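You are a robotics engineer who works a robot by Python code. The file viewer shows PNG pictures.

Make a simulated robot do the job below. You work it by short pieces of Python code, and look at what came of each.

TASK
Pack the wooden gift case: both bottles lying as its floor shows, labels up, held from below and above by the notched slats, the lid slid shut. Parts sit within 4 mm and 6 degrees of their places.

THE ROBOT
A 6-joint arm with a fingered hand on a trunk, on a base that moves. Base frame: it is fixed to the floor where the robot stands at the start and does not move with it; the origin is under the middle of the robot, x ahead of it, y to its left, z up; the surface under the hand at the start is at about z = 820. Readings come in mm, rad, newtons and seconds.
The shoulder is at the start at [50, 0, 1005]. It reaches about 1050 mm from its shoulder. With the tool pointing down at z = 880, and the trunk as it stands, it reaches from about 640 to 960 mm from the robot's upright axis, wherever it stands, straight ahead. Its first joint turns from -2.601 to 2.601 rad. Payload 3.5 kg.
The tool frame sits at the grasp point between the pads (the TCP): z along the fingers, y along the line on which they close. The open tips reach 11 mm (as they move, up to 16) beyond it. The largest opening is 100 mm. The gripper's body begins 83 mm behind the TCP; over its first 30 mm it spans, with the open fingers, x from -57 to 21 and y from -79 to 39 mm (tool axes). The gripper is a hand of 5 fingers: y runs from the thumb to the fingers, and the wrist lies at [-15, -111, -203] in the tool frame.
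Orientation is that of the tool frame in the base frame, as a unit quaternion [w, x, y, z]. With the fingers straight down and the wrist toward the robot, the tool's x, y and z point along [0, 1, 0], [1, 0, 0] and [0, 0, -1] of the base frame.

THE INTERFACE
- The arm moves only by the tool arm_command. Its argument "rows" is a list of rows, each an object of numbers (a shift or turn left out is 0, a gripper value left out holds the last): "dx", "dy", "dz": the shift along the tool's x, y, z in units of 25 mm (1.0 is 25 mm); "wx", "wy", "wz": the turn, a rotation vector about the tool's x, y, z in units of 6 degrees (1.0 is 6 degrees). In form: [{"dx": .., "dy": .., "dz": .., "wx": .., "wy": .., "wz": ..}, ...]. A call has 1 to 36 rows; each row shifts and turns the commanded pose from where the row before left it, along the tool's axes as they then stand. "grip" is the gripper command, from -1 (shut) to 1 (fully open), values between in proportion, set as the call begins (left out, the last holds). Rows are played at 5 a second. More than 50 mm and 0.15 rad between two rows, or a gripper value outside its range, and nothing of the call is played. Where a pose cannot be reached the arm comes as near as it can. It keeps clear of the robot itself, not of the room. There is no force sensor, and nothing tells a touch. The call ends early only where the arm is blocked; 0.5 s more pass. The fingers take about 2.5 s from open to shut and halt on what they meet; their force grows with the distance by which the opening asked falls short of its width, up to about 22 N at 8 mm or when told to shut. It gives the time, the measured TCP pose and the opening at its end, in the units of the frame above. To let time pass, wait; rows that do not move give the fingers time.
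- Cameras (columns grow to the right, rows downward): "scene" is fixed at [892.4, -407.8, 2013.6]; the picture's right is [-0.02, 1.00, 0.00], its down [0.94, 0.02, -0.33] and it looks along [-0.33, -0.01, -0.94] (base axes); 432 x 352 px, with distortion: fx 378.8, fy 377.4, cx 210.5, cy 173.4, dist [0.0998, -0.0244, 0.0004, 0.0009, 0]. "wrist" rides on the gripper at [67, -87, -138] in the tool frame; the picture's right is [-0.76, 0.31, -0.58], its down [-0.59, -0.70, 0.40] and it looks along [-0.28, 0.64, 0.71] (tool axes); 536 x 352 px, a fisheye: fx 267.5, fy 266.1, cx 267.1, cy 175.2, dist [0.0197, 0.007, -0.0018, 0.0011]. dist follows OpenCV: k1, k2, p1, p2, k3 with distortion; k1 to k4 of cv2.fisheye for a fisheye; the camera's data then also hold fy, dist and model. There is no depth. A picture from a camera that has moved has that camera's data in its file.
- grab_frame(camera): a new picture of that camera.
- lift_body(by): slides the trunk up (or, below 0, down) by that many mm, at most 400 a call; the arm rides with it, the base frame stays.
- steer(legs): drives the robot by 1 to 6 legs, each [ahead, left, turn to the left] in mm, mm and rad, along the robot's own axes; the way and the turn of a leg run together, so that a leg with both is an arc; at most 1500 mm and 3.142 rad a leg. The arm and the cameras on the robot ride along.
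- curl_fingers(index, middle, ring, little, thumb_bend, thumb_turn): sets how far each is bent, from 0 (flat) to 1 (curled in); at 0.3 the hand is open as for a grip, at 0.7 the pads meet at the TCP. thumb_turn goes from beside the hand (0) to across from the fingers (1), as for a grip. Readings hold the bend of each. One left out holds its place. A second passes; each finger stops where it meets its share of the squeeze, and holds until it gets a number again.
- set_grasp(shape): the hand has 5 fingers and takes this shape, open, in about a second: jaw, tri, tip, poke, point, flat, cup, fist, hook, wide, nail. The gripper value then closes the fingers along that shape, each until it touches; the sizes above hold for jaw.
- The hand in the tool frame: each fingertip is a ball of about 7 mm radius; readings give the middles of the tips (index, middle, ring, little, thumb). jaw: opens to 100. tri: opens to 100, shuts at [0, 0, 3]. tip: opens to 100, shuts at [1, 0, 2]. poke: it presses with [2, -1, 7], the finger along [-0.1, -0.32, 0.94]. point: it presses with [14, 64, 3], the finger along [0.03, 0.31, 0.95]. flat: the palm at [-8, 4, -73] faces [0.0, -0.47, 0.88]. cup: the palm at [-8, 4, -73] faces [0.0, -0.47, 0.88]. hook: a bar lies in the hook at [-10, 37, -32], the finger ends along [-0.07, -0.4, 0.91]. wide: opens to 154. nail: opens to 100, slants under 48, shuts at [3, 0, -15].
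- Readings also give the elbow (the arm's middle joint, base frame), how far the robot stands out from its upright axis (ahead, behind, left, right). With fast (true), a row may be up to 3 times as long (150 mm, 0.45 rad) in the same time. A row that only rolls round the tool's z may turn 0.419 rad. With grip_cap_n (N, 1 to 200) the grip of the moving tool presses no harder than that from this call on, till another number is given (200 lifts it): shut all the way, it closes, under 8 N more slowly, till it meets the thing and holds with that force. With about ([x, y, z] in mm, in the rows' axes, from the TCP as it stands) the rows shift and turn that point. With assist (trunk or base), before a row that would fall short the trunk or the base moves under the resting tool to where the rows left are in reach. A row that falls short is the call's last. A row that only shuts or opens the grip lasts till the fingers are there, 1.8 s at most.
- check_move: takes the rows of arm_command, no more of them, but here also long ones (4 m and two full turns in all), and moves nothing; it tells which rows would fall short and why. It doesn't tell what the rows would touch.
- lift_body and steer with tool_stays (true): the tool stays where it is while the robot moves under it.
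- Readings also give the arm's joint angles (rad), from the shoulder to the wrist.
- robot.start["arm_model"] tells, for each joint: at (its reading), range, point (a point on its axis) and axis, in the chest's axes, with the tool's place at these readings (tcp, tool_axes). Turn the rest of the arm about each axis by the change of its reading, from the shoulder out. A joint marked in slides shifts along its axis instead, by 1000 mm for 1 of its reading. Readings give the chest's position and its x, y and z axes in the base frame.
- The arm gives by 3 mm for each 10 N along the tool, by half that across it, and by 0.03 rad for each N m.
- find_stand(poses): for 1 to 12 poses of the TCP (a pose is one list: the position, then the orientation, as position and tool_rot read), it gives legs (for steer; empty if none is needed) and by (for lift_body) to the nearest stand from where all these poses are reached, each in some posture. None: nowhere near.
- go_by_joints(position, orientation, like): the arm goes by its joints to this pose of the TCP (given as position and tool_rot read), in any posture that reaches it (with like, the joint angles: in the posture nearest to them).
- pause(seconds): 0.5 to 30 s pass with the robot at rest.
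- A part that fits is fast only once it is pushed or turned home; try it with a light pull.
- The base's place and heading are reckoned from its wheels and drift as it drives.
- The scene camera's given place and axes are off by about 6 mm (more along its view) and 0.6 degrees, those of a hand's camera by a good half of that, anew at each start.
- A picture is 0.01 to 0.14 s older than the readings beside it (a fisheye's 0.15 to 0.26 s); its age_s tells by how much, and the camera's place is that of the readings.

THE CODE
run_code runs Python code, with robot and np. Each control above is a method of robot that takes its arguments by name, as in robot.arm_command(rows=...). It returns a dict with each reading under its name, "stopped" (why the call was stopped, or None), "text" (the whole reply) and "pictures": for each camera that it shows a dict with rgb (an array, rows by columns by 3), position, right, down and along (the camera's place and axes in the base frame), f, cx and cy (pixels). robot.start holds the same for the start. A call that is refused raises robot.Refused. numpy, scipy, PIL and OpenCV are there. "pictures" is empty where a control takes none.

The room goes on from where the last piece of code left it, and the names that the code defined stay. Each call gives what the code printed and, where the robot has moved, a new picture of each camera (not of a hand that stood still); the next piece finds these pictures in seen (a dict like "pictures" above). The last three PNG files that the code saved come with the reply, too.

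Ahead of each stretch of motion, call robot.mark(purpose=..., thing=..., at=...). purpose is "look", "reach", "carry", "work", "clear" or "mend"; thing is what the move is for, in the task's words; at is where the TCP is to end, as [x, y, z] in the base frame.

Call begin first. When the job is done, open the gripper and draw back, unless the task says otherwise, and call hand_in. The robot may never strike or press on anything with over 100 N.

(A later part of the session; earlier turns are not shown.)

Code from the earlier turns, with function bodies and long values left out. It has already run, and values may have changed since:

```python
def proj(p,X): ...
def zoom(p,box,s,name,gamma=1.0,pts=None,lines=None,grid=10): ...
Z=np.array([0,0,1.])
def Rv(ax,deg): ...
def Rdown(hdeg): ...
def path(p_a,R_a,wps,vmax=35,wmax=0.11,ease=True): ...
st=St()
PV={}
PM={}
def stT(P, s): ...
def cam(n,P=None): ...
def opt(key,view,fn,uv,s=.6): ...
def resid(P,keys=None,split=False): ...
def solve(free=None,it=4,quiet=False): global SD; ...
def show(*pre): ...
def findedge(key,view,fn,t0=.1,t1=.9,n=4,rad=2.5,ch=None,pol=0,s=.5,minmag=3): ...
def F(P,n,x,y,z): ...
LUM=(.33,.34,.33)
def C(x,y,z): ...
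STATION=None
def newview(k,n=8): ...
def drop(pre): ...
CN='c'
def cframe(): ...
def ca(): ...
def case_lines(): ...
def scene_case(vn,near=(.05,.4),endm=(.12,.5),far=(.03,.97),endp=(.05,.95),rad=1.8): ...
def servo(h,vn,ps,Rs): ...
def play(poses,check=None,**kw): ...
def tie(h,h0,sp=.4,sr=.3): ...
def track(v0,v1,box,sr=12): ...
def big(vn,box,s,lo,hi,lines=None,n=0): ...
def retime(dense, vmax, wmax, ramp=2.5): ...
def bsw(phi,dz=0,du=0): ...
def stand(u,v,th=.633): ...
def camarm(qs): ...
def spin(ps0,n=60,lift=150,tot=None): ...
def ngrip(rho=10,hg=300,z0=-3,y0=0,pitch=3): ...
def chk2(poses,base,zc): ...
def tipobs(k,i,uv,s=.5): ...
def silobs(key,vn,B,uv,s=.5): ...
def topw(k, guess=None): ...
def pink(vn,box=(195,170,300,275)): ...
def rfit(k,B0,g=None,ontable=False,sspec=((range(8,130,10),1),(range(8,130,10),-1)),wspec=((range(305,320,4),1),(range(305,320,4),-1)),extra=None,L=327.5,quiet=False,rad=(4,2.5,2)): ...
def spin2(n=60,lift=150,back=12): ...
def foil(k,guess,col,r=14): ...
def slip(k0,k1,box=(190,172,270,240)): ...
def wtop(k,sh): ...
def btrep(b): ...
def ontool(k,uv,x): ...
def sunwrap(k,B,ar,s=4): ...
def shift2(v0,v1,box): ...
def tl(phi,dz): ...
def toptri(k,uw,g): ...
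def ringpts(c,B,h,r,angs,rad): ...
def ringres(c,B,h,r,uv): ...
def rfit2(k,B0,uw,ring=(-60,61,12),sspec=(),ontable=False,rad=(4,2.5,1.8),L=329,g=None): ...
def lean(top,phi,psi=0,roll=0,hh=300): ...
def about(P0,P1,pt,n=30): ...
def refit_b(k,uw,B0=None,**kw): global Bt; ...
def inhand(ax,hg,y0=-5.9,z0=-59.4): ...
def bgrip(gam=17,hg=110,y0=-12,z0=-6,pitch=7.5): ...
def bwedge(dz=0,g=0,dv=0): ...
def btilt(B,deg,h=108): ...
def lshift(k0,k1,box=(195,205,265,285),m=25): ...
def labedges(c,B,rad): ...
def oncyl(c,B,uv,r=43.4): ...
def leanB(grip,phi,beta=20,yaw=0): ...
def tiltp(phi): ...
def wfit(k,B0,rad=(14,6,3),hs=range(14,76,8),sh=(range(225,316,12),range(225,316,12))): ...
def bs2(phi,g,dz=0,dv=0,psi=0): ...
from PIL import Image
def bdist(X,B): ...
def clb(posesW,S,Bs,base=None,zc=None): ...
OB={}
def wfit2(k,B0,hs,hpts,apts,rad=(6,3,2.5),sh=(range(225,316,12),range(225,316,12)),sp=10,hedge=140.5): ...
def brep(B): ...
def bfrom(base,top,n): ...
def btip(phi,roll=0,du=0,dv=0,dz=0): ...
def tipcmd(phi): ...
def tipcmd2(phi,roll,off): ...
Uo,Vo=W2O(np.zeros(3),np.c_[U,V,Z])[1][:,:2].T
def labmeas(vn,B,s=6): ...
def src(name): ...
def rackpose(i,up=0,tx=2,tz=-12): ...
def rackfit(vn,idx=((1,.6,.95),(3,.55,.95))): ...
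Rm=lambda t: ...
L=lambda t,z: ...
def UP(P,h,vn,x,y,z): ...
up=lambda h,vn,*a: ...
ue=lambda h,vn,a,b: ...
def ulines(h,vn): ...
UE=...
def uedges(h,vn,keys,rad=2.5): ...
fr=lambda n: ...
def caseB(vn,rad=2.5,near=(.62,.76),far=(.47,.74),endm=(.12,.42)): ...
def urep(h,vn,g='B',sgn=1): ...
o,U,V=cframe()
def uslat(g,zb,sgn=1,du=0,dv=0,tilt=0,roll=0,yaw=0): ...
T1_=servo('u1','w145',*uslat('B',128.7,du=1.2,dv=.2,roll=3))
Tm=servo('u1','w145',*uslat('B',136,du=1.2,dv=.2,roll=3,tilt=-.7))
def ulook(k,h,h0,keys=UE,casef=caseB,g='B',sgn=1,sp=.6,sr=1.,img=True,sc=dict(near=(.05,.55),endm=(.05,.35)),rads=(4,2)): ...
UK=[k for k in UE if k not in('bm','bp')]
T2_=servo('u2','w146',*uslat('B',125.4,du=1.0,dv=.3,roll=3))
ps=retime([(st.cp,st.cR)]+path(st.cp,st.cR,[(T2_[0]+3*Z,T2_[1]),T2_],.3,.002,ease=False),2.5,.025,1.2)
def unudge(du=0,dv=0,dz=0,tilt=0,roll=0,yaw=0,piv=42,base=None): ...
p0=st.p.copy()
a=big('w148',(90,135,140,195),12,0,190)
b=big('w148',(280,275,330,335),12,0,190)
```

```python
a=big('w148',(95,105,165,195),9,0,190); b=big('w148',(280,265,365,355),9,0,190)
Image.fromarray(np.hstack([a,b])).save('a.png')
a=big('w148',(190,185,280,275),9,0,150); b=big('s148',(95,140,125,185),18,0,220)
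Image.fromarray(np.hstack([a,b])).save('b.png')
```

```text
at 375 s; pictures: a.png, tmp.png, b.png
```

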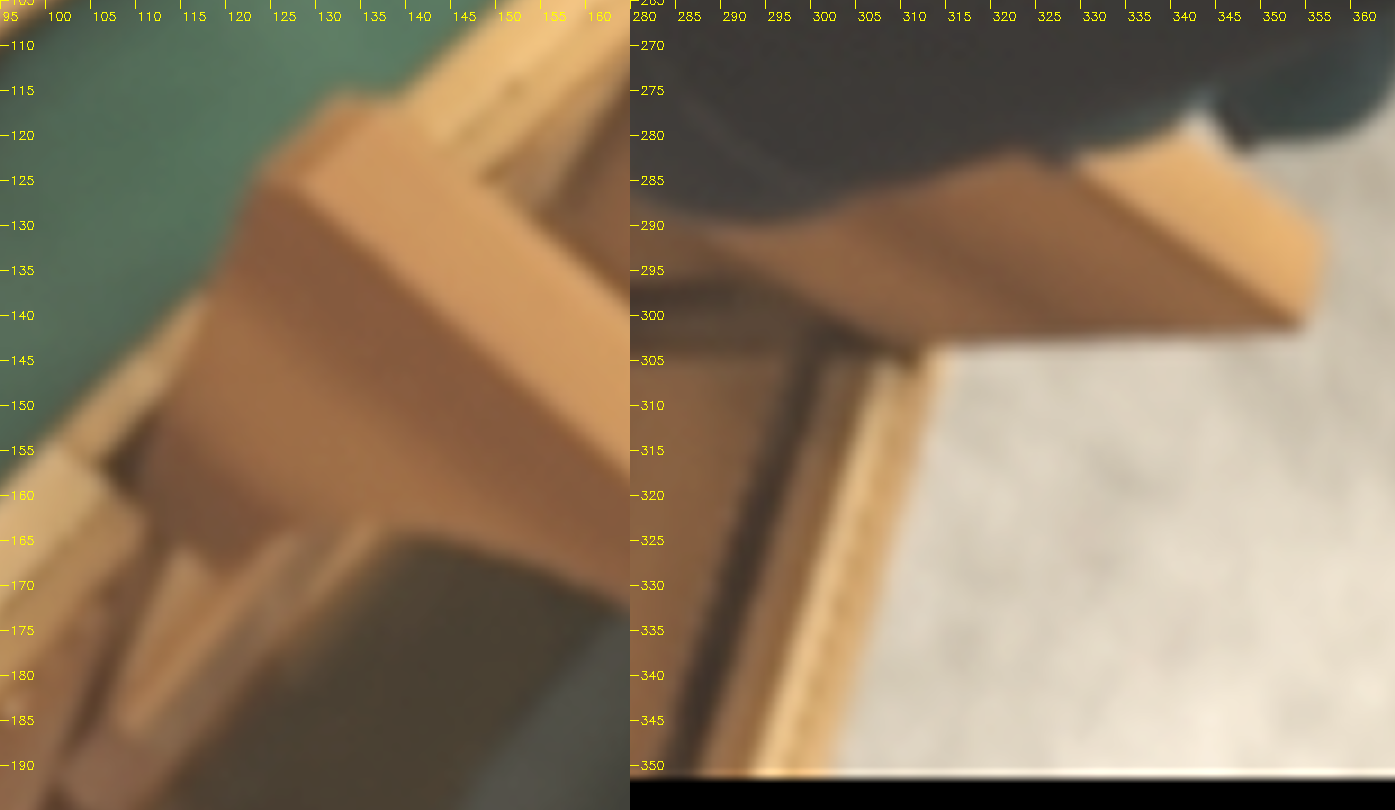

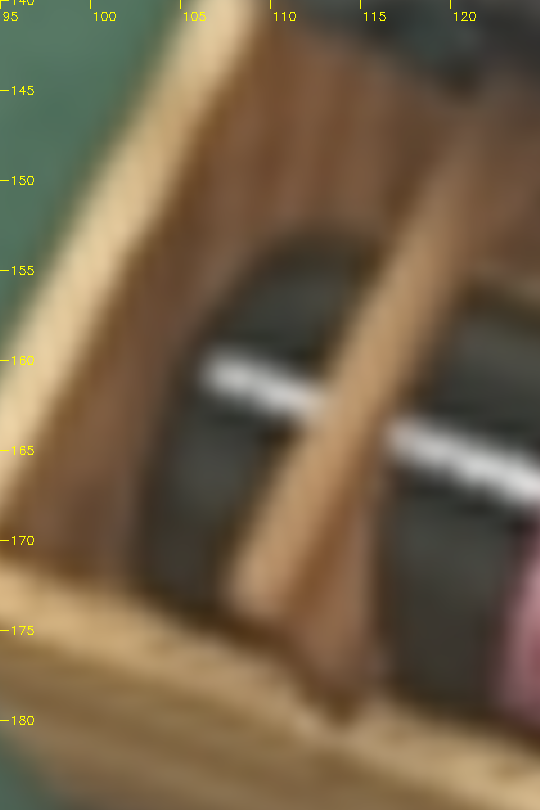

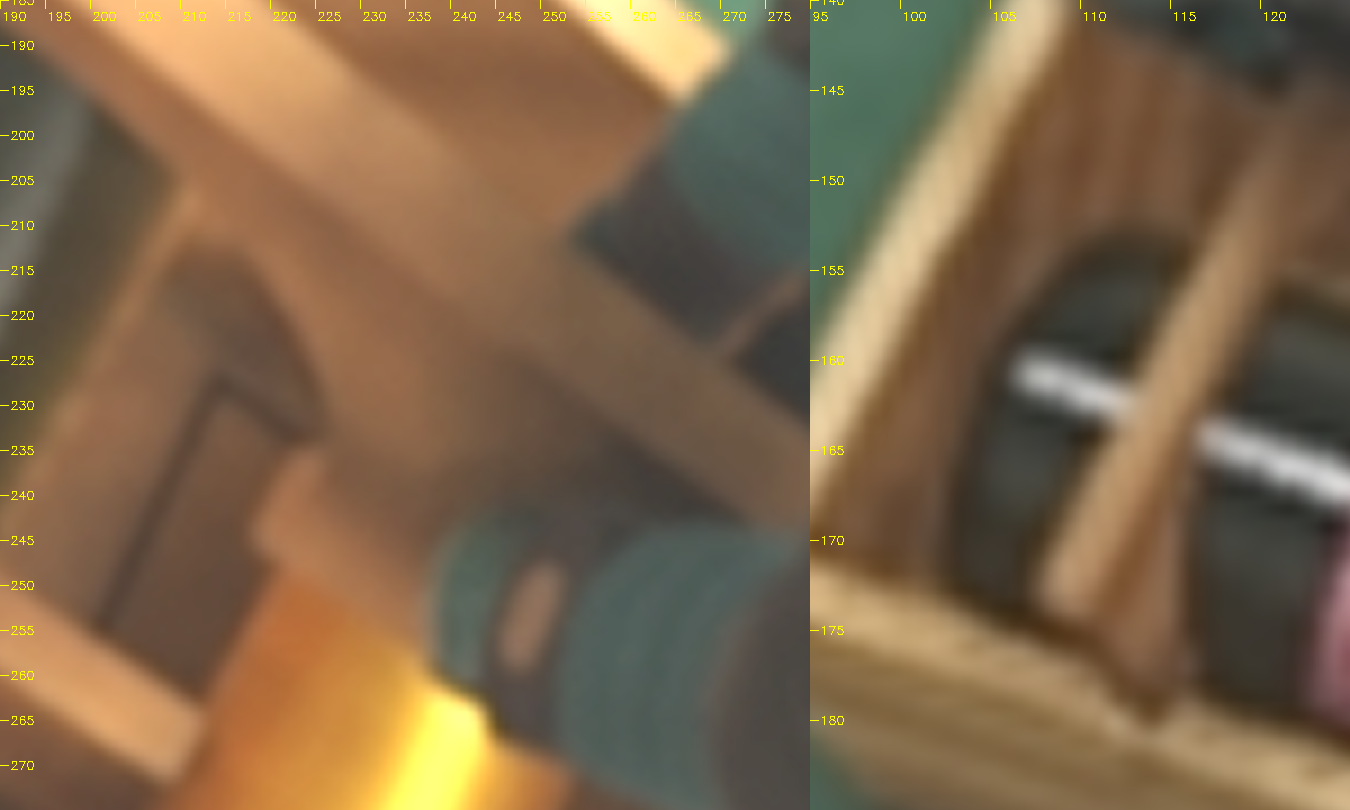

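```python
def upts(h,vn,L,s=.6):
    for j,(a,uv) in enumerate(L): opt(h+vn+'p%d'%j,vn,up(h,vn,*a),uv,s)
drop('u4'); h='u4'; vn='w148'; tie(h,'u3',2,4)
upts(h,vn,[(('E-ch',-1,0),(127.5,125.5)),(('E-ch',1,0),(138,116.3)),(('d',-1,'H'),(119.7,169.7)),(('c',-1,'H'),(217.3,245)),(('ch-E',-1,0),(354.7,301.5)),(('ch-E',1,0),(357.5,291))])
fr=lambda n:n.startswith((h+'t',h+'w',vn))
solve(fr,quiet=True)
UE['tfi']=(((88,1,0),(40,1,0)),3,LUM); UE['vp']=((('E',-1,4),('E',-1,22)),3,(1,-1,0)); UE['bm']=(((-78,-1,'H'),(-95,-1,'H')),2,LUM)
UK=['tn','tfi','vp','vm','tn2','bw','bm']
for rr in (3,2): print(uedges(h,vn,UK,rr)); solve(fr,quiet=True,it=2)
def usc(h,k,rad=1.5,t=((95,0),(35,0))):
    (a,_),(b,_)=t; vn='w%d'%k
    return len(findedge(h+'s%dtf'%k,'s%d'%k,ue(h,vn,(a,1,0),(b,1,0)),0,1,3,rad=rad,ch=(1,0,-1),s=.4))
print(usc(h,148)); solve(fr); show(h,vn); urep(h,vn)
zoom(cam(vn),(60,90,380,352),4,'a.png',0.7,lines=ulines(h,vn)+case_lines(),grid=50);
big('s148',(95,140,125,185),18,0,220,ulines(h,vn)+case_lines());
```

```text
{'tn': 5, 'tfi': 3, 'vp': 3, 'vm': 4, 'tn2': 2, 'bw': 0, 'bm': 2}
{'tn': 5, 'tfi': 3, 'vp': 3, 'vm': 4, 'tn2': 2, 'bw': 1, 'bm': 2}
3
rms 0.48 worst [('u4w148vp', np.float64(1.7)), ('w139endp', np.float64(1.4)), ('u4w148p1', np.float64(1.3)), ('u2w146vp', np.float64(1.2)), ('u1w145p0', np.float64(1.1)), ('u3w147vp', np.float64(1.1))]
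w148tx=0.20±0.19  w148wx=0.06±0.11  w148ty=0.62±0.41  w148wy=0.01±0.12  w148tz=0.78±0.29  w148wz=-0.06±0.11  u4tx=1.83±0.36  u4wx=-1.10±0.29  u4ty=-1.89±0.37  u4wy=4.30±0.40  u4tz=-12.79±0.51  u4wz=0.91±0.23
('E', 0, 'H') [ -1.69 103.05 121.92]
('-E', 0, 'H') [  -3.06 -103.94  124.15]
('E', 0, 0) [ -1.22 103.6  173.48]
('-E', 0, 0) [  -2.58 -103.39  175.7 ]
rot vs seated (U,V,Z) [ 0.62 -0.53  0.38] tool [-103.56   -2.78  161.98]
at 375 s; pictures: a.png, tmp.png
```

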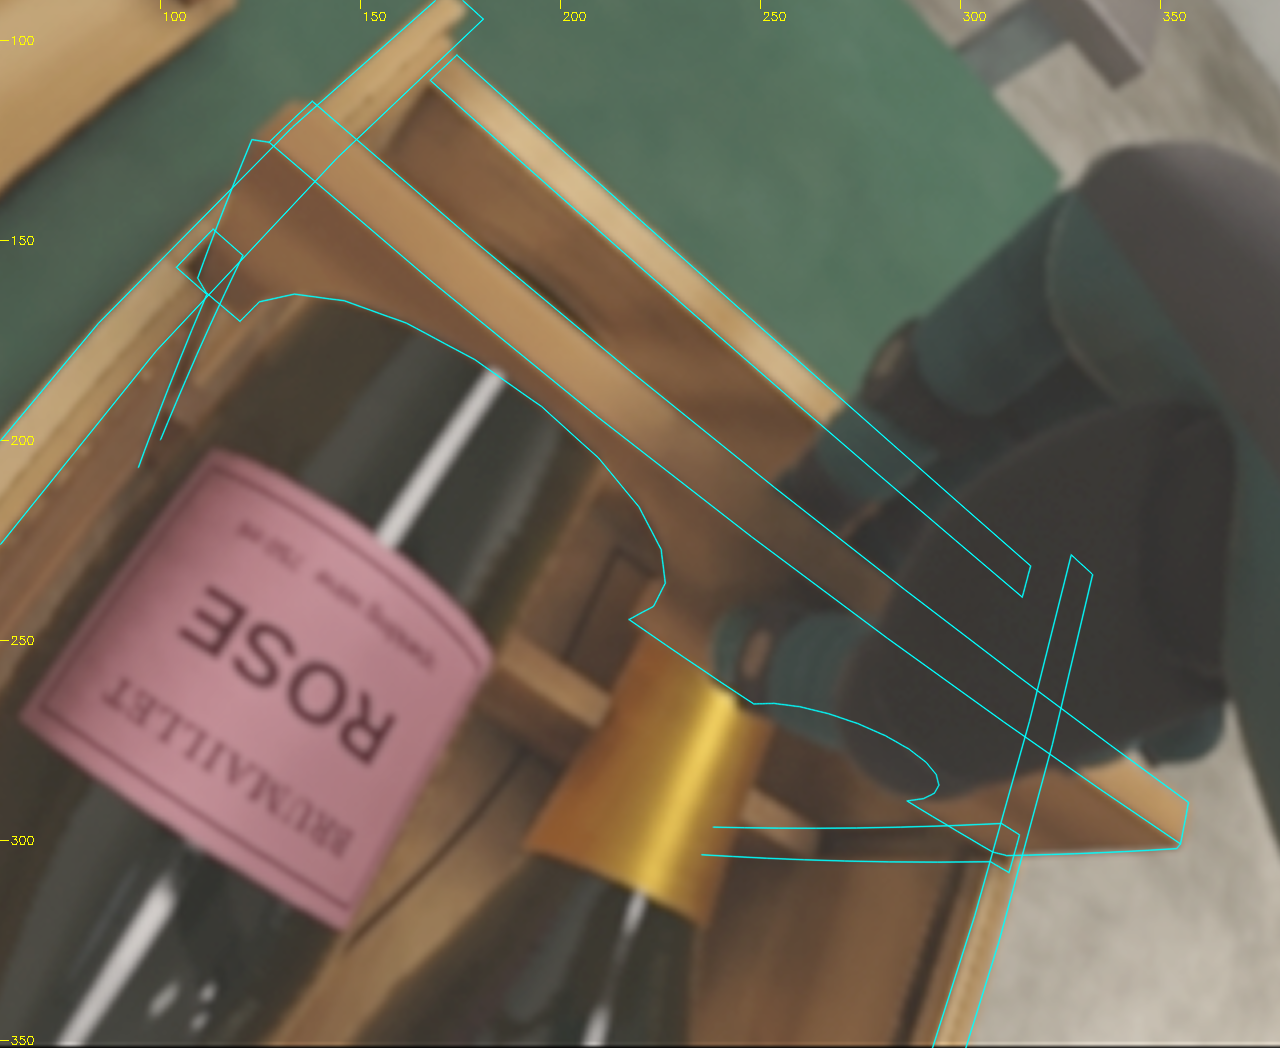

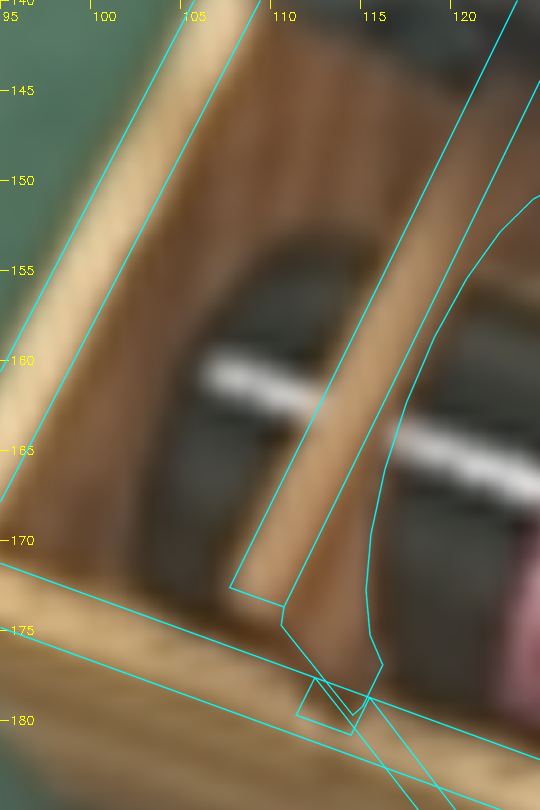

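```python
p0=st.p.copy()
play([unudge(.7,.1,-.2,yaw=-.2,roll=-.5),unudge(1.3,.2,-.9,yaw=-.4,roll=-1,tilt=-.25)],check=False)
print('moved',(st.p-p0)@np.c_[Uo,Vo,Z])
def ulook(k,h,h0,keys,casef=caseB,g='B',sgn=1,sp=1.5,sr=3.,img=False,sc=dict(near=(.05,.55),endm=(.05,.35)),rads=(3,2),fcase=False):
    vn='w%d'%k; pv='w%d'%(k-1); tie(h,h0,sp,sr); fr=lambda n:n.startswith((h+'t',h+'w',vn)+((CN,) if fcase else ()))
    for a in 'xyz': PV[vn+'t'+a]+=PV[pv+'t'+a]-PM[pv+'t'+a]
    # carry the slat's corners over by tracking
    for j,(a,r) in enumerate(((('E-ch',0,0),9),(('ch-E',-.5,0),8),(('c',-1,'H'),6))):
        q=proj(cam(pv),UP(PV,h0,pv,*a))[0]; x,y=np.round(q).astype(int); d=track(pv,vn,(x-r,y-r,x+r,y+r),8)
        print(np.round(d,2).tolist(),end=' ')
        if d[2]>.8: opt(h+vn+'k%d'%j,vn,up(h,vn,*a),q+d[:2],.7 if j<2 else 1.2)
    solve(lambda n:n.startswith((h+'t',h+'w')),quiet=True,it=2)
    for rr in rads:
        n=(list(uedges(h,vn,keys,rr).values()),casef(vn,rr)); solve(fr,quiet=True,it=2)
    if sc: usc(h,k)
    if sc and fcase: scene_case('s%d'%k,**sc)
    solve(fr,it=2,quiet=True); print(n,[(kk,np.sqrt(np.mean(r**2)).round(1)) for kk,r in resid(PV,[x for x in OB if vn in x],True).items() if np.sqrt(np.mean(r**2))>1.2])
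    show(h+'t',h+'w',vn); urep(h,vn,g,sgn)
    if img: zoom(cam(vn),(60,90,380,352),4,'a.png',0.7,lines=ulines(h,vn)+case_lines(),grid=50)
newview(149); ulook(149,'u5','u4',UK)
def ends(k,A=(90,135,140,195),B=(280,275,330,335)):
    a=big('w%d'%k,A,12,0,190); b=big('w%d'%k,B,12,0,190); Image.fromarray(np.hstack([a,b])).save('tmp.png')
ends(149)
```

```text
t 375.5 stopped None pos [ 455.3 -659.5  980. ] err [-1.27 -1.05 -0.68] rot err deg [-0.21  0.17  0.19] gap 5.7
 q [1.312, 1.531, 0.0, 0.187, -0.658, -1.391, 1.267] chest [-79.7, -179.0, 1208.8] base [-80.5, -175.6, 0.665]
 tips [[6.5, 8.1, 2.4], [-11.6, 8.3, 4.6], [-23.4, -21.8, -48.6], [-32.7, -19.5, -56.1], [-0.1, -9.8, 1.7]] bend [0.69, 0.68, 0.99, 1.0, 0.66, 1.0]
moved [ 3.08 -1.21 -2.1 ]
[4.75, -6.75, 0.99] [-4.0, -4.0, 0.98] [-2.0, 0.5, 0.96] ([5, 3, 3, 4, 2, 1, 0], [4, 5, 2, 2, 4]) []
w149tx=0.20±0.19  w149wx=0.12±0.11  w149ty=1.42±0.42  w149wy=0.04±0.12  w149tz=1.32±0.29  w149wz=-0.06±0.11  u5tx=1.63±0.40  u5wx=4.18±0.44  u5ty=0.91±0.47  u5wy=7.45±0.44  u5tz=-13.18±0.64  u5wz=-0.26±0.32
('E', 0, 'H') [  3.02 104.97 126.99]
('-E', 0, 'H') [   0.02 -101.8   117.75]
('E', 0, 0) [ -0.06 102.72 178.41]
('-E', 0, 0) [  -3.06 -104.05  169.17]
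rot vs seated (U,V,Z) [-2.53  3.41  0.91] tool [-100.72   -3.42  160.78]
at 376 s; pictures: scene, wrist, tmp.png
```

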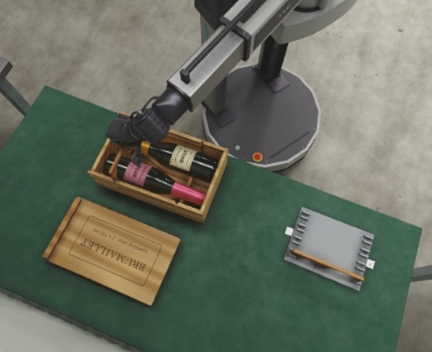

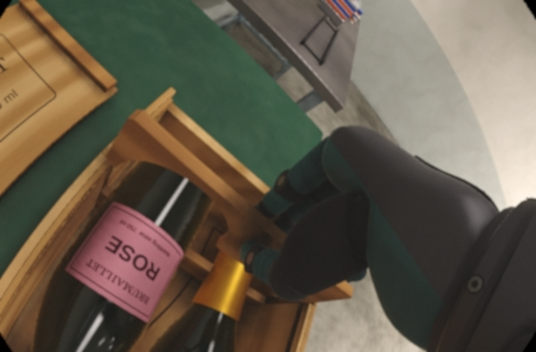

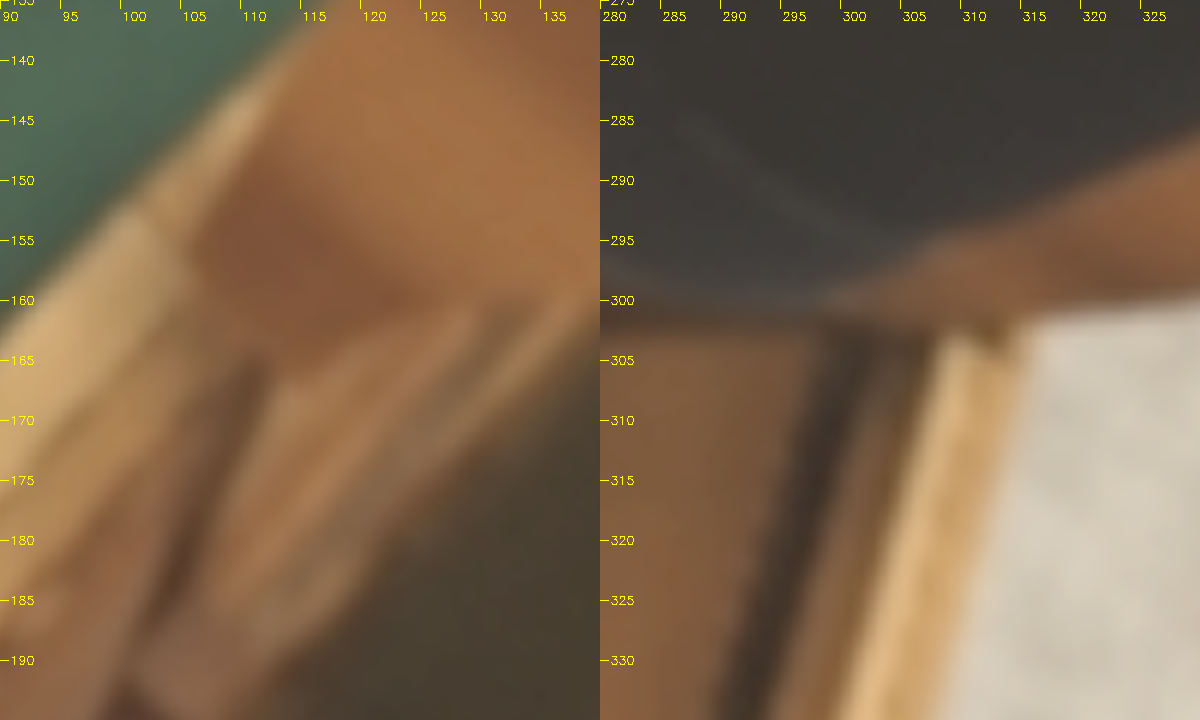

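```python
p0=st.p.copy()
rows=[unudge(du=1.8*y*1.0,dz=-1.8*t,yaw=y,tilt=t,piv=0) for y,t in ((-.25,.1),(-.5,.35),(-.72,.8),(-.85,1.4),(-.85,2.0))]
play(rows,check=False)
print('moved',(st.p-p0)@np.c_[Uo,Vo,Z])
newview(150); ulook(150,'u6','u5',UK,img=True); ends(150)
```

```text
t 377.0 stopped None pos [ 455.  -661.5  977.9] err [-1.1  -1.59  0.82] rot err deg [ 0.07 -0.01 -0.05] gap 5.8
 q [1.311, 1.525, 0.0, 0.195, -0.663, -1.422, 1.267] chest [-79.7, -179.0, 1208.8] base [-80.5, -175.6, 0.665]
 tips [[7.4, 7.9, 2.7], [-12.7, 10.0, 3.5], [-23.4, -21.8, -48.6], [-32.7, -19.5, -56.1], [-0.1, -9.8, 1.7]] bend [0.7, 0.67, 0.99, 1.0, 0.66, 1.0]
moved [-1.99  0.33 -2.1 ]
[-0.75, -4.0, 0.85] [-6.75, 1.25, 0.99] [-2.0, -2.75, 0.99] ([5, 3, 2, 4, 2, 1, 0], [4, 5, 2, 2, 4]) [('u6w150k0', np.float64(2.0)), ('u6w150vp', np.float64(1.3)), ('u6w150vm', np.float64(1.4))]
w150tx=0.56±0.18  w150wx=0.00±0.11  w150ty=0.48±0.42  w150wy=-0.01±0.11  w150tz=-0.14±0.28  w150wz=-0.02±0.10  u6tx=2.68±0.42  u6wx=2.81±0.45  u6ty=0.65±0.49  u6wy=9.68±0.45  u6tz=-11.72±0.65  u6wz=0.35±0.32
('E', 0, 'H') [ -2.49 106.21 121.76]
('-E', 0, 'H') [   0.12 -100.5   111.15]
('E', 0, 0) [ -4.38 103.54 173.21]
('-E', 0, 0) [  -1.78 -103.17  162.6 ]
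rot vs seated (U,V,Z) [-2.95  2.12 -0.67] tool [-102.4    -3.85  156.57]
at 377 s; pictures: scene, wrist, a.png, tmp.png
```

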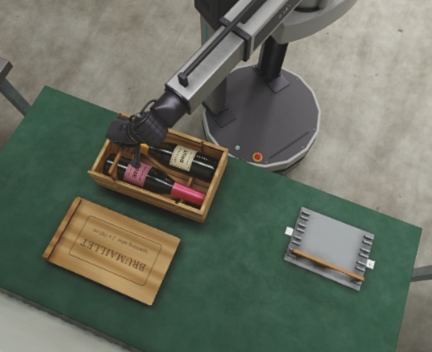

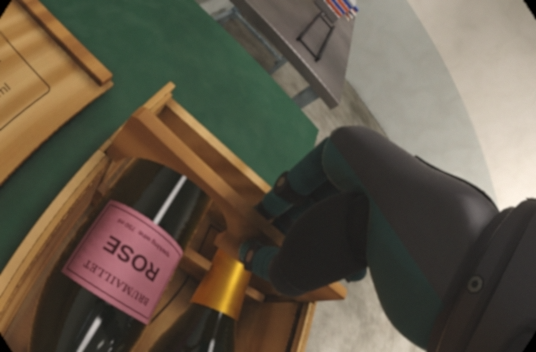

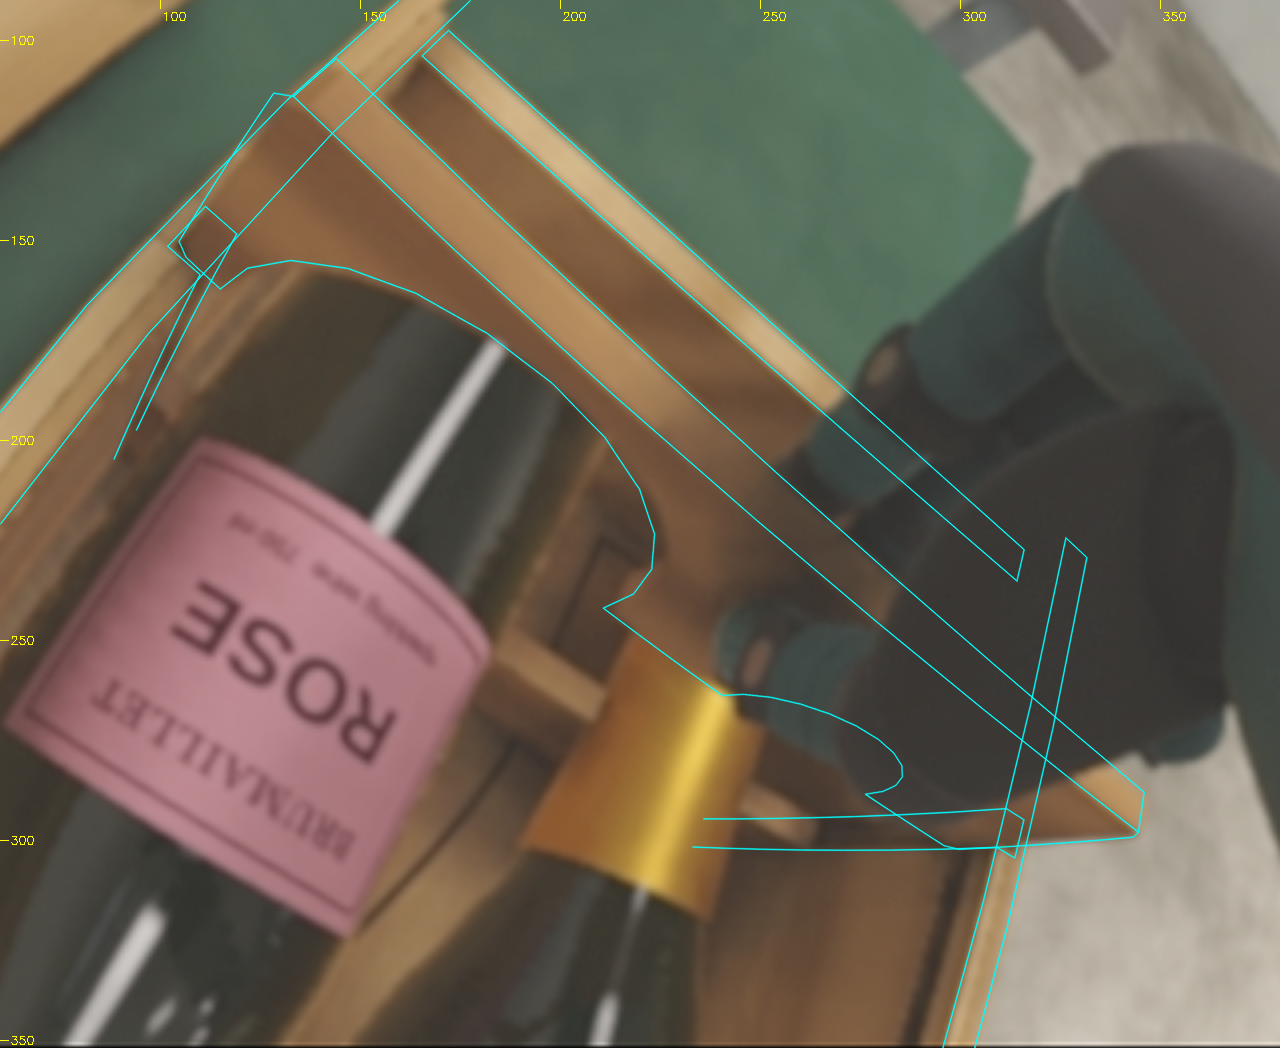

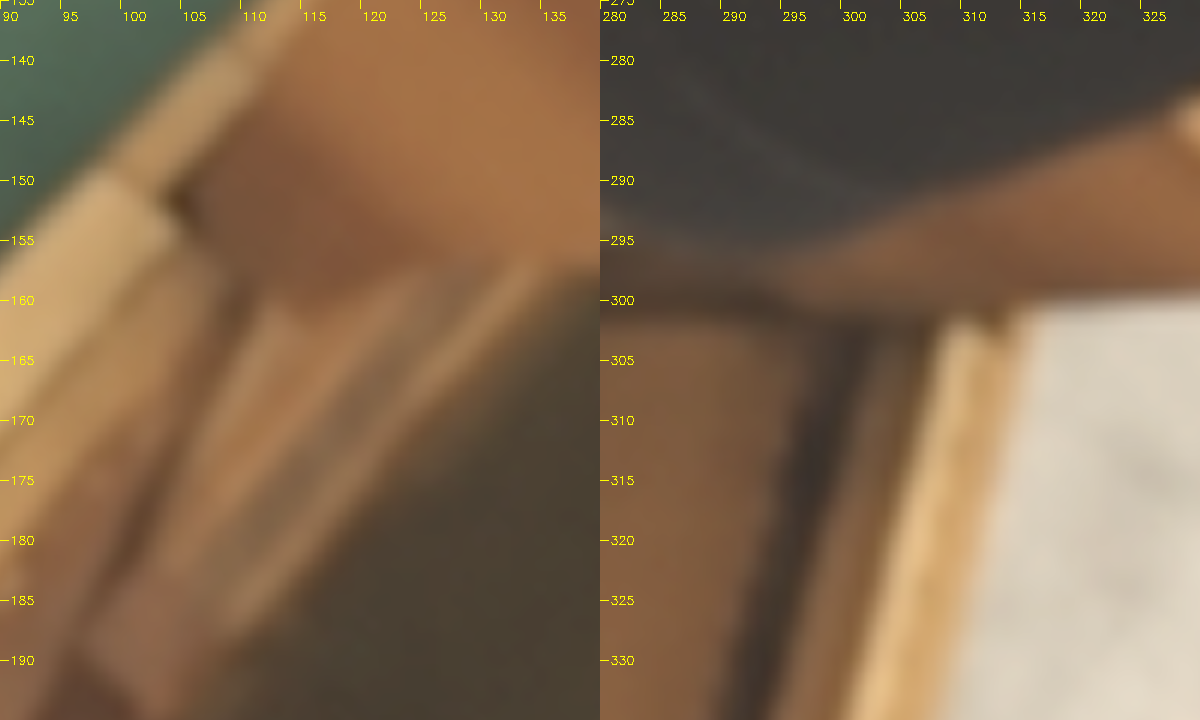

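```python
p0=st.p.copy()
rows=[unudge(du=du,dv=dv,dz=-1.8*t,yaw=y,tilt=t,piv=0) for du,dv,y,t in ((.1,-.8,.05,0),(.3,-1.6,.1,.1),(.45,-2,.15,.5),(.5,-2,.15,1.1))]
play(rows,check=False)
print('moved',(st.p-p0)@np.c_[Uo,Vo,Z])
newview(151); ulook(151,'u7','u6',UK,img=True); ends(151,(85,125,135,185))
```

```text
t 378.3 stopped None pos [ 453.8 -658.6  976.1] err [-0.55  0.22  1.  ] rot err deg [ 0.14 -0.08  0.02] gap 6.2
 q [1.309, 1.524, 0.0, 0.197, -0.667, -1.438, 1.255] chest [-79.7, -179.0, 1208.8] base [-80.5, -175.6, 0.665]
 tips [[5.4, 8.4, 2.4], [-10.5, 7.2, 4.0], [-23.4, -21.8, -48.6], [-32.7, -19.5, -56.1], [-0.1, -12.1, 3.7]] bend [0.7, 0.69, 0.99, 1.0, 0.7, 1.0]
moved [ 2.39 -2.04 -1.8 ]
[2.0, -6.0, 0.92] [-2.75, 4.25, 0.97] [0.75, -3.25, 0.93] ([0, 1, 3, 4, 2, 1, 1], [4, 4, 2, 2, 4]) [('u7w151k0', np.float64(1.9)), ('u7w151tfi', np.float64(2.0)), ('u7w151vp', np.float64(2.0)), ('u7w151vm', np.float64(1.5)), ('u7w151bw', np.float64(2.3)), ('u7w151bm', np.float64(2.0))]
w151tx=0.70±0.18  w151wx=-0.11±0.11  w151ty=-0.49±0.43  w151wy=-0.02±0.11  w151tz=0.66±0.28  w151wz=-0.05±0.11  u7tx=3.00±0.43  u7wx=-1.70±0.47  u7ty=-1.83±0.57  u7wy=11.65±0.51  u7tz=-12.91±0.71  u7wz=1.70±0.34
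('E', 0, 'H') [ -4.21 106.12 123.57]
('-E', 0, 'H') [   0.99 -100.35  109.64]
('E', 0, 0) [ -1.98 102.71 174.97]
('-E', 0, 0) [   3.21 -103.76  161.03]
rot vs seated (U,V,Z) [-3.83 -2.43 -1.52] tool [-101.2    -5.25  155.64]
at 378 s; pictures: scene, wrist, a.png, tmp.png
```

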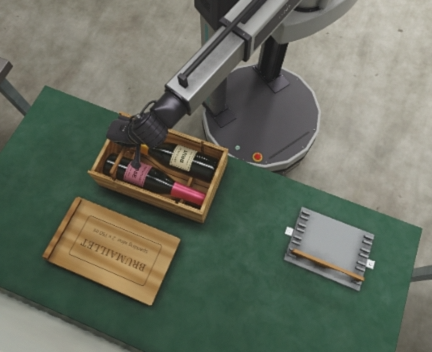

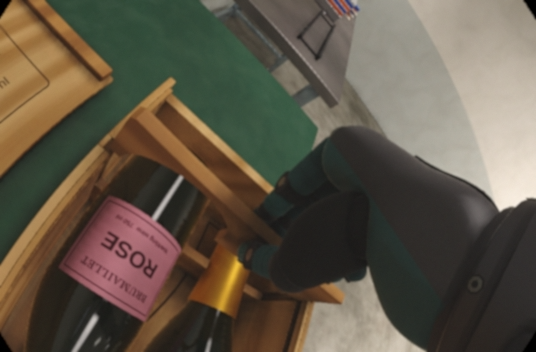

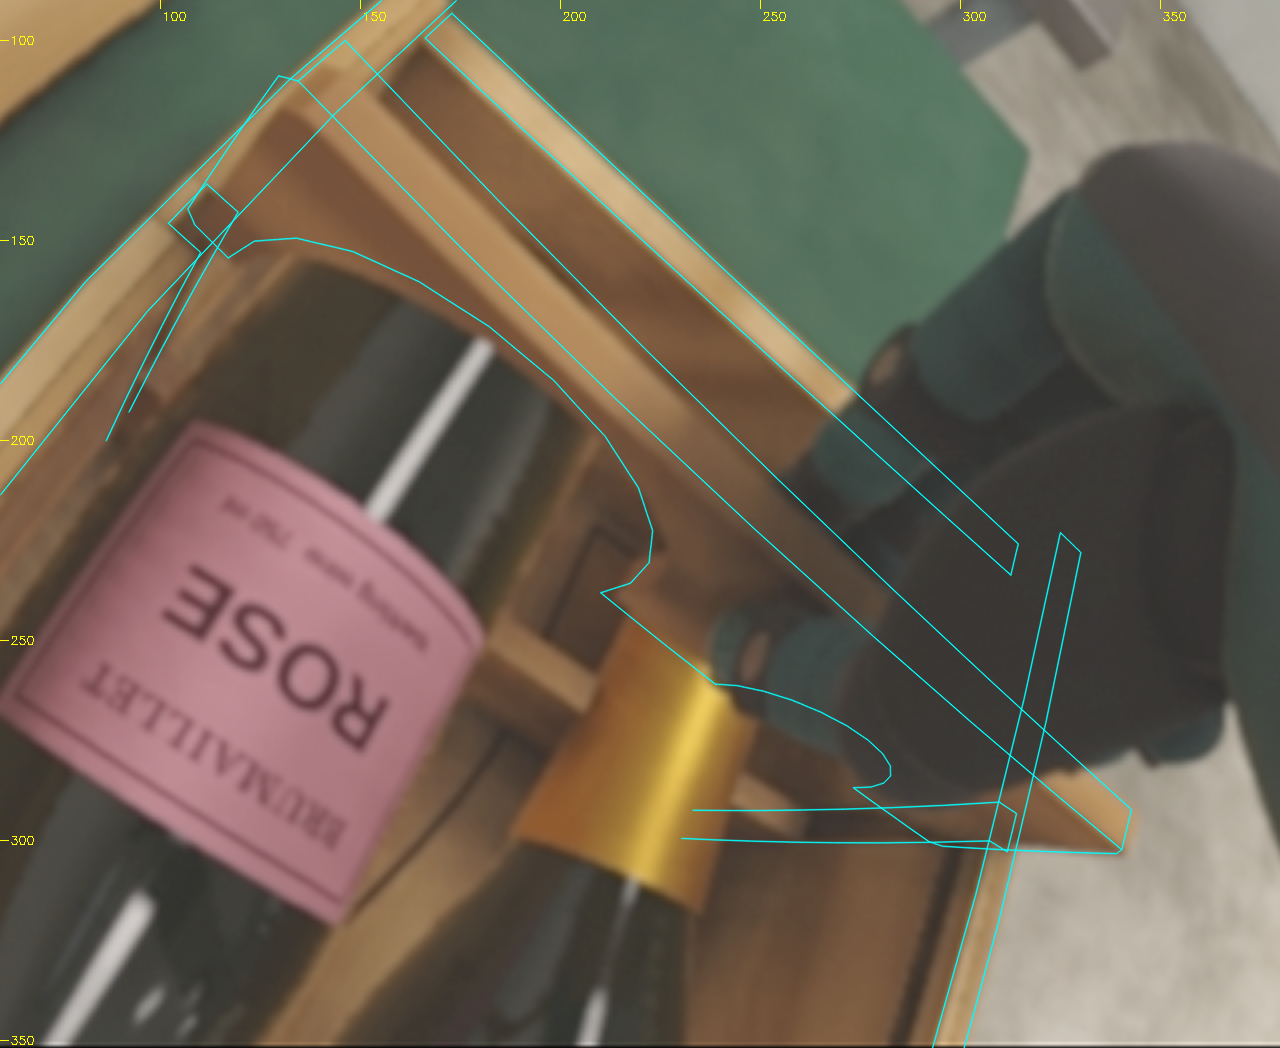

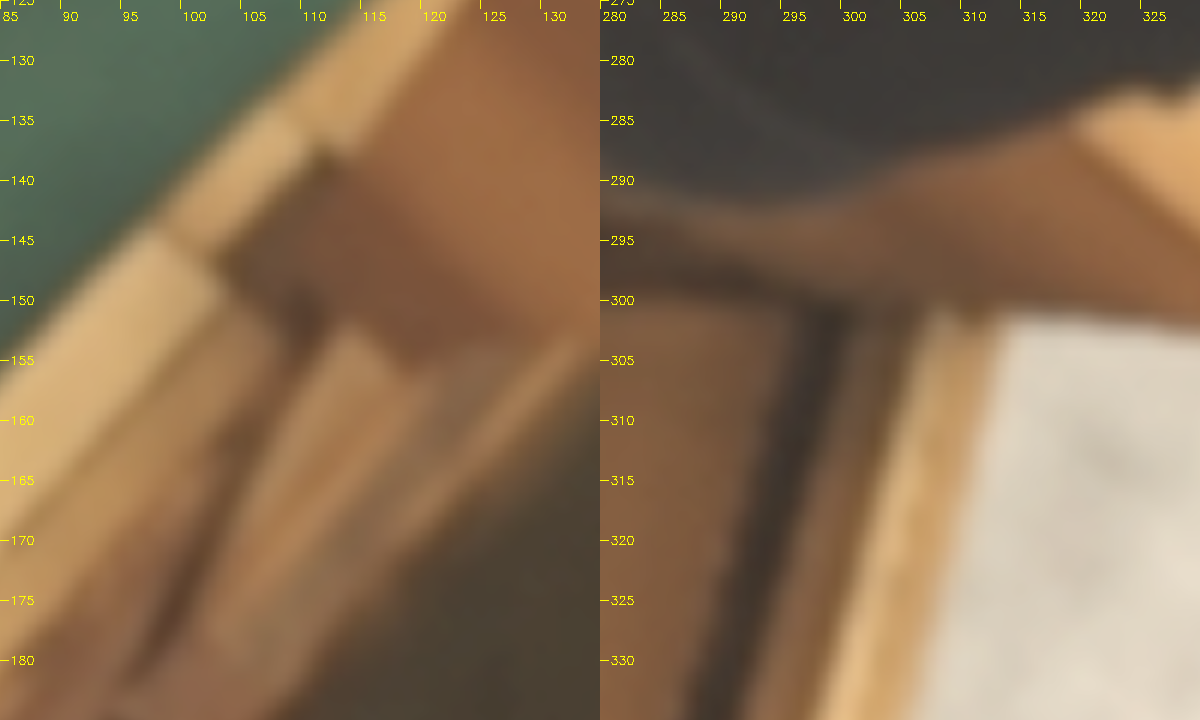

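```python
a=big('w151',(95,95,165,185),9,0,200); b=big('w151',(280,265,365,355),9,0,190)
Image.fromarray(np.hstack([a,b])).save('a.png')
a=big('w151',(190,185,280,275),9,0,150); b=big('s151',(95,140,125,185),18,0,220)
Image.fromarray(np.hstack([a,b])).save('b.png')
```

```text
at 378 s; pictures: a.png, tmp.png, b.png
```

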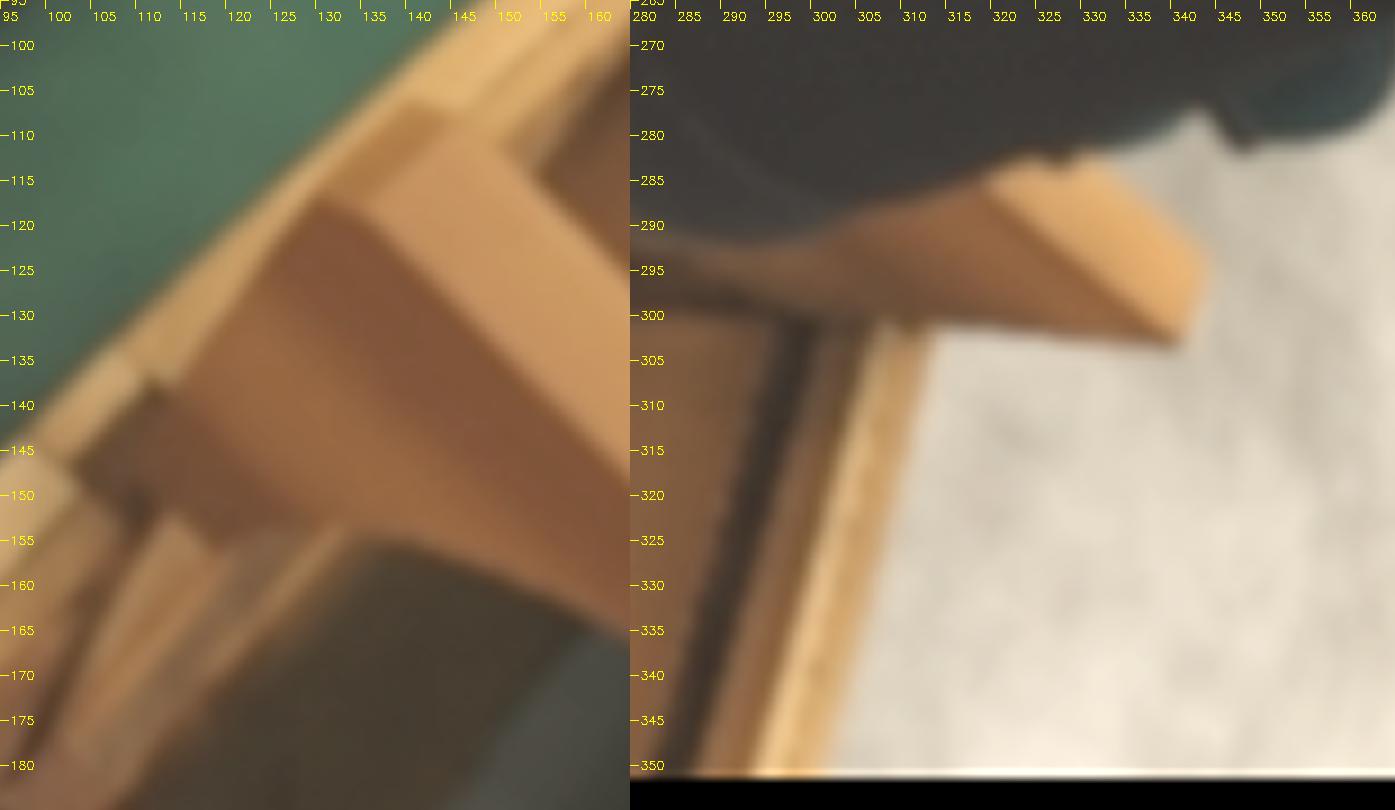

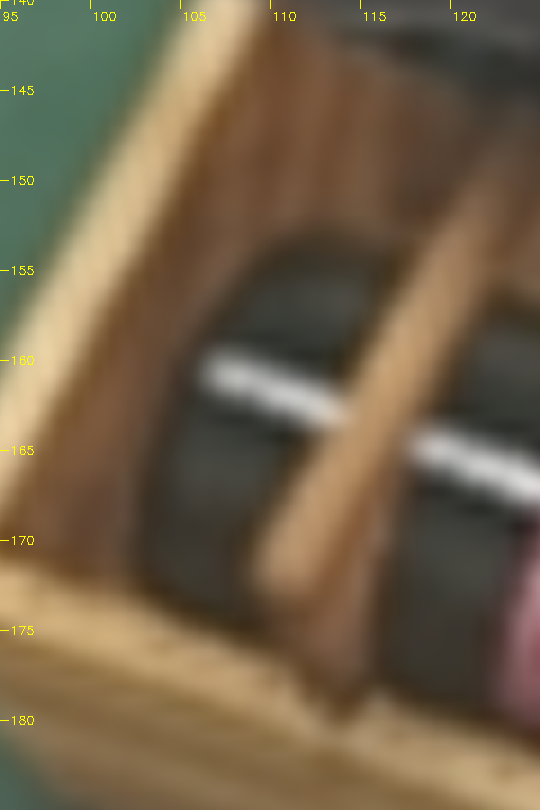

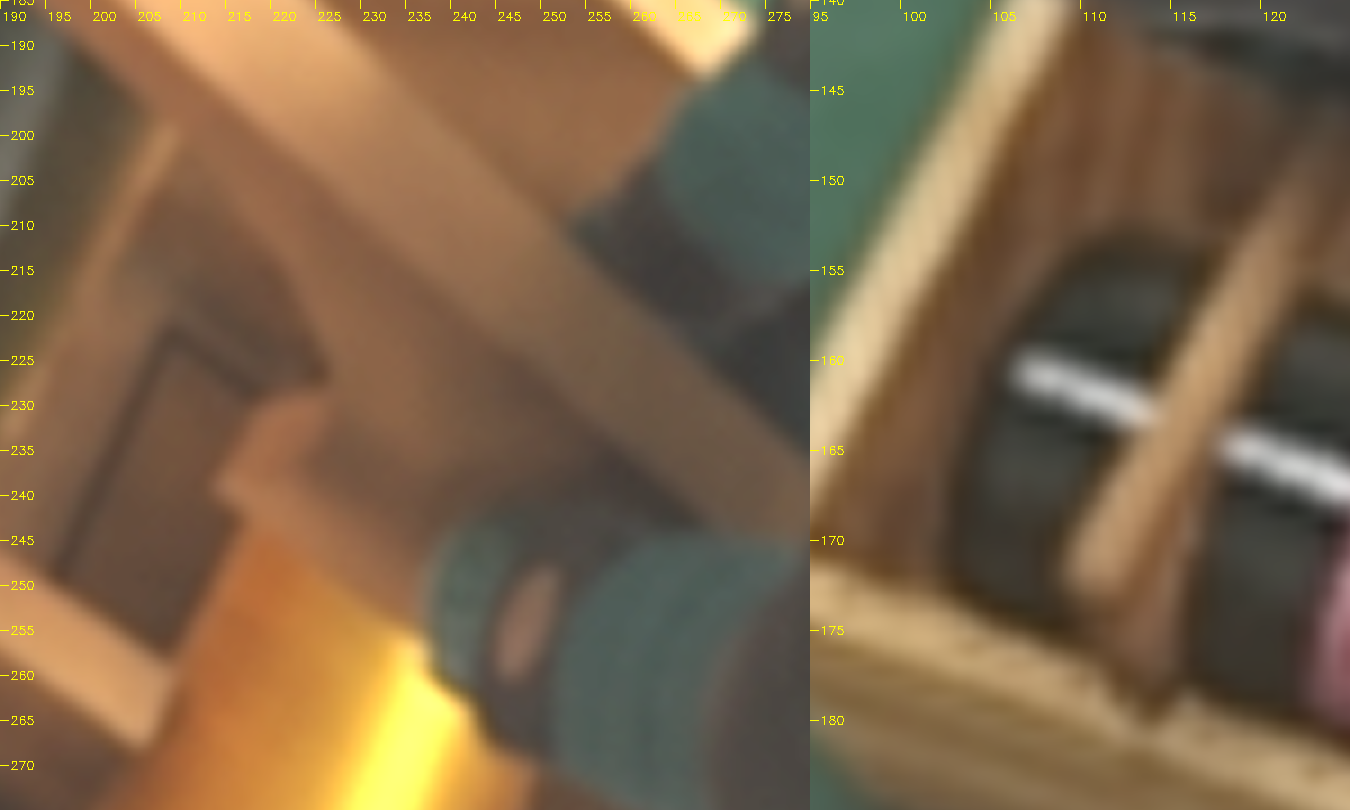

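```python
drop('u7'); h='u7'; vn='w151'; tie(h,'u6',3,5)
upts(h,vn,[(('E',-1,'ch'),(129.7,116.3)),(('E',1,'ch'),(139.7,106)),(('E-ch',-1,0),(135,118.7)),(('E-ch',1,0),(145.5,108)),(('d',-1,'H'),(118.7,156.7)),(('c',-1,'H'),(213.3,239)),(('ch-E',-1,0),(341,303.7)),(('ch-E',1,0),(344.7,294.3))])
fr=lambda n:n.startswith((h+'t',h+'w',vn))
solve(fr,quiet=True)
UE['vp']=((('E',-1,5),('E',-1,30)),3,LUM)
for rr in (2.5,2): print(uedges(h,vn,UK,rr)); solve(fr,quiet=True,it=2)
print(usc(h,151)); solve(fr); show(h,vn); urep(h,vn)
def ugroove(h,vn,g,pts,s=.3):
    n=CN
    def f(P):
        a=np.radians(P[n+'_a']); U=np.array([-np.sin(a),np.cos(a),0]); o=F(P,n,0,0,0)
        return np.array([(UP(P,h,vn,*q)-o)@U-P['c_'+g] for q in pts])
    OB[h+'in']=('f',None,f,None,s)
print([(kk,np.sqrt(np.mean(r**2)).round(1)) for kk,r in resid(PV,[x for x in OB if vn in x],True).items()])
zoom(cam(vn),(60,80,380,352),4,'a.png',0.7,lines=ulines(h,vn)+case_lines(),grid=50);
big('w151',(90,95,160,175),12,0,200,ulines(h,vn)+case_lines());
```

```text
{'tn': 5, 'tfi': 3, 'vp': 3, 'vm': 4, 'tn2': 2, 'bw': 2, 'bm': 2}
{'tn': 5, 'tfi': 3, 'vp': 3, 'vm': 4, 'tn2': 2, 'bw': 2, 'bm': 2}
3
rms 0.58 worst [('u6w150k0', np.float64(2.0)), ('u7w151p1', np.float64(1.9)), ('u7w151bm', np.float64(1.8)), ('u7w151vm', np.float64(1.8)), ('u4w148vp', np.float64(1.7)), ('u7w151p4', np.float64(1.7))]
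w151tx=0.56±0.18  w151wx=-0.05±0.11  w151ty=-0.88±0.42  w151wy=-0.03±0.11  w151tz=0.56±0.28  w151wz=-0.07±0.11  u7tx=0.48±0.28  u7wx=-4.63±0.28  u7ty=-3.16±0.40  u7wy=11.46±0.35  u7tz=-12.14±0.52  u7wz=1.15±0.21
('E', 0, 'H') [ -4.35 103.37 122.82]
('-E', 0, 'H') [  -2.08 -103.19  109.63]
('E', 0, 0) [  0.39 100.15 174.06]
('-E', 0, 0) [   2.66 -106.42  160.87]
rot vs seated (U,V,Z) [-3.62 -5.24 -0.8 ] tool [-101.61   -5.26  155.53]
[('w151far', np.float64(0.4)), ('w151fari', np.float64(0.3)), ('w151near', np.float64(0.2)), ('w151neari', np.float64(0.3)), ('w151endm', np.float64(0.3)), ('u7w151p0', np.float64(0.5)), ('u7w151p1', np.float64(1.9)), ('u7w151p2', np.float64(1.4)), ('u7w151p3', np.float64(1.5)), ('u7w151p4', np.float64(1.7)), ('u7w151p5', np.float64(0.2)), ('u7w151p6', np.float64(0.9)), ('u7w151p7', np.float64(1.3)), ('u7w151tn', np.float64(0.7)), ('u7w151tfi', np.float64(0.2)), ('u7w151vp', np.float64(0.3)), ('u7w151vm', np.float64(1.8)), ('u7w151tn2', np.float64(0.1)), ('u7w151bw', np.float64(0.5)), ('u7w151bm', np.float64(1.8))]
at 378 s; pictures: a.png, tmp.png
```

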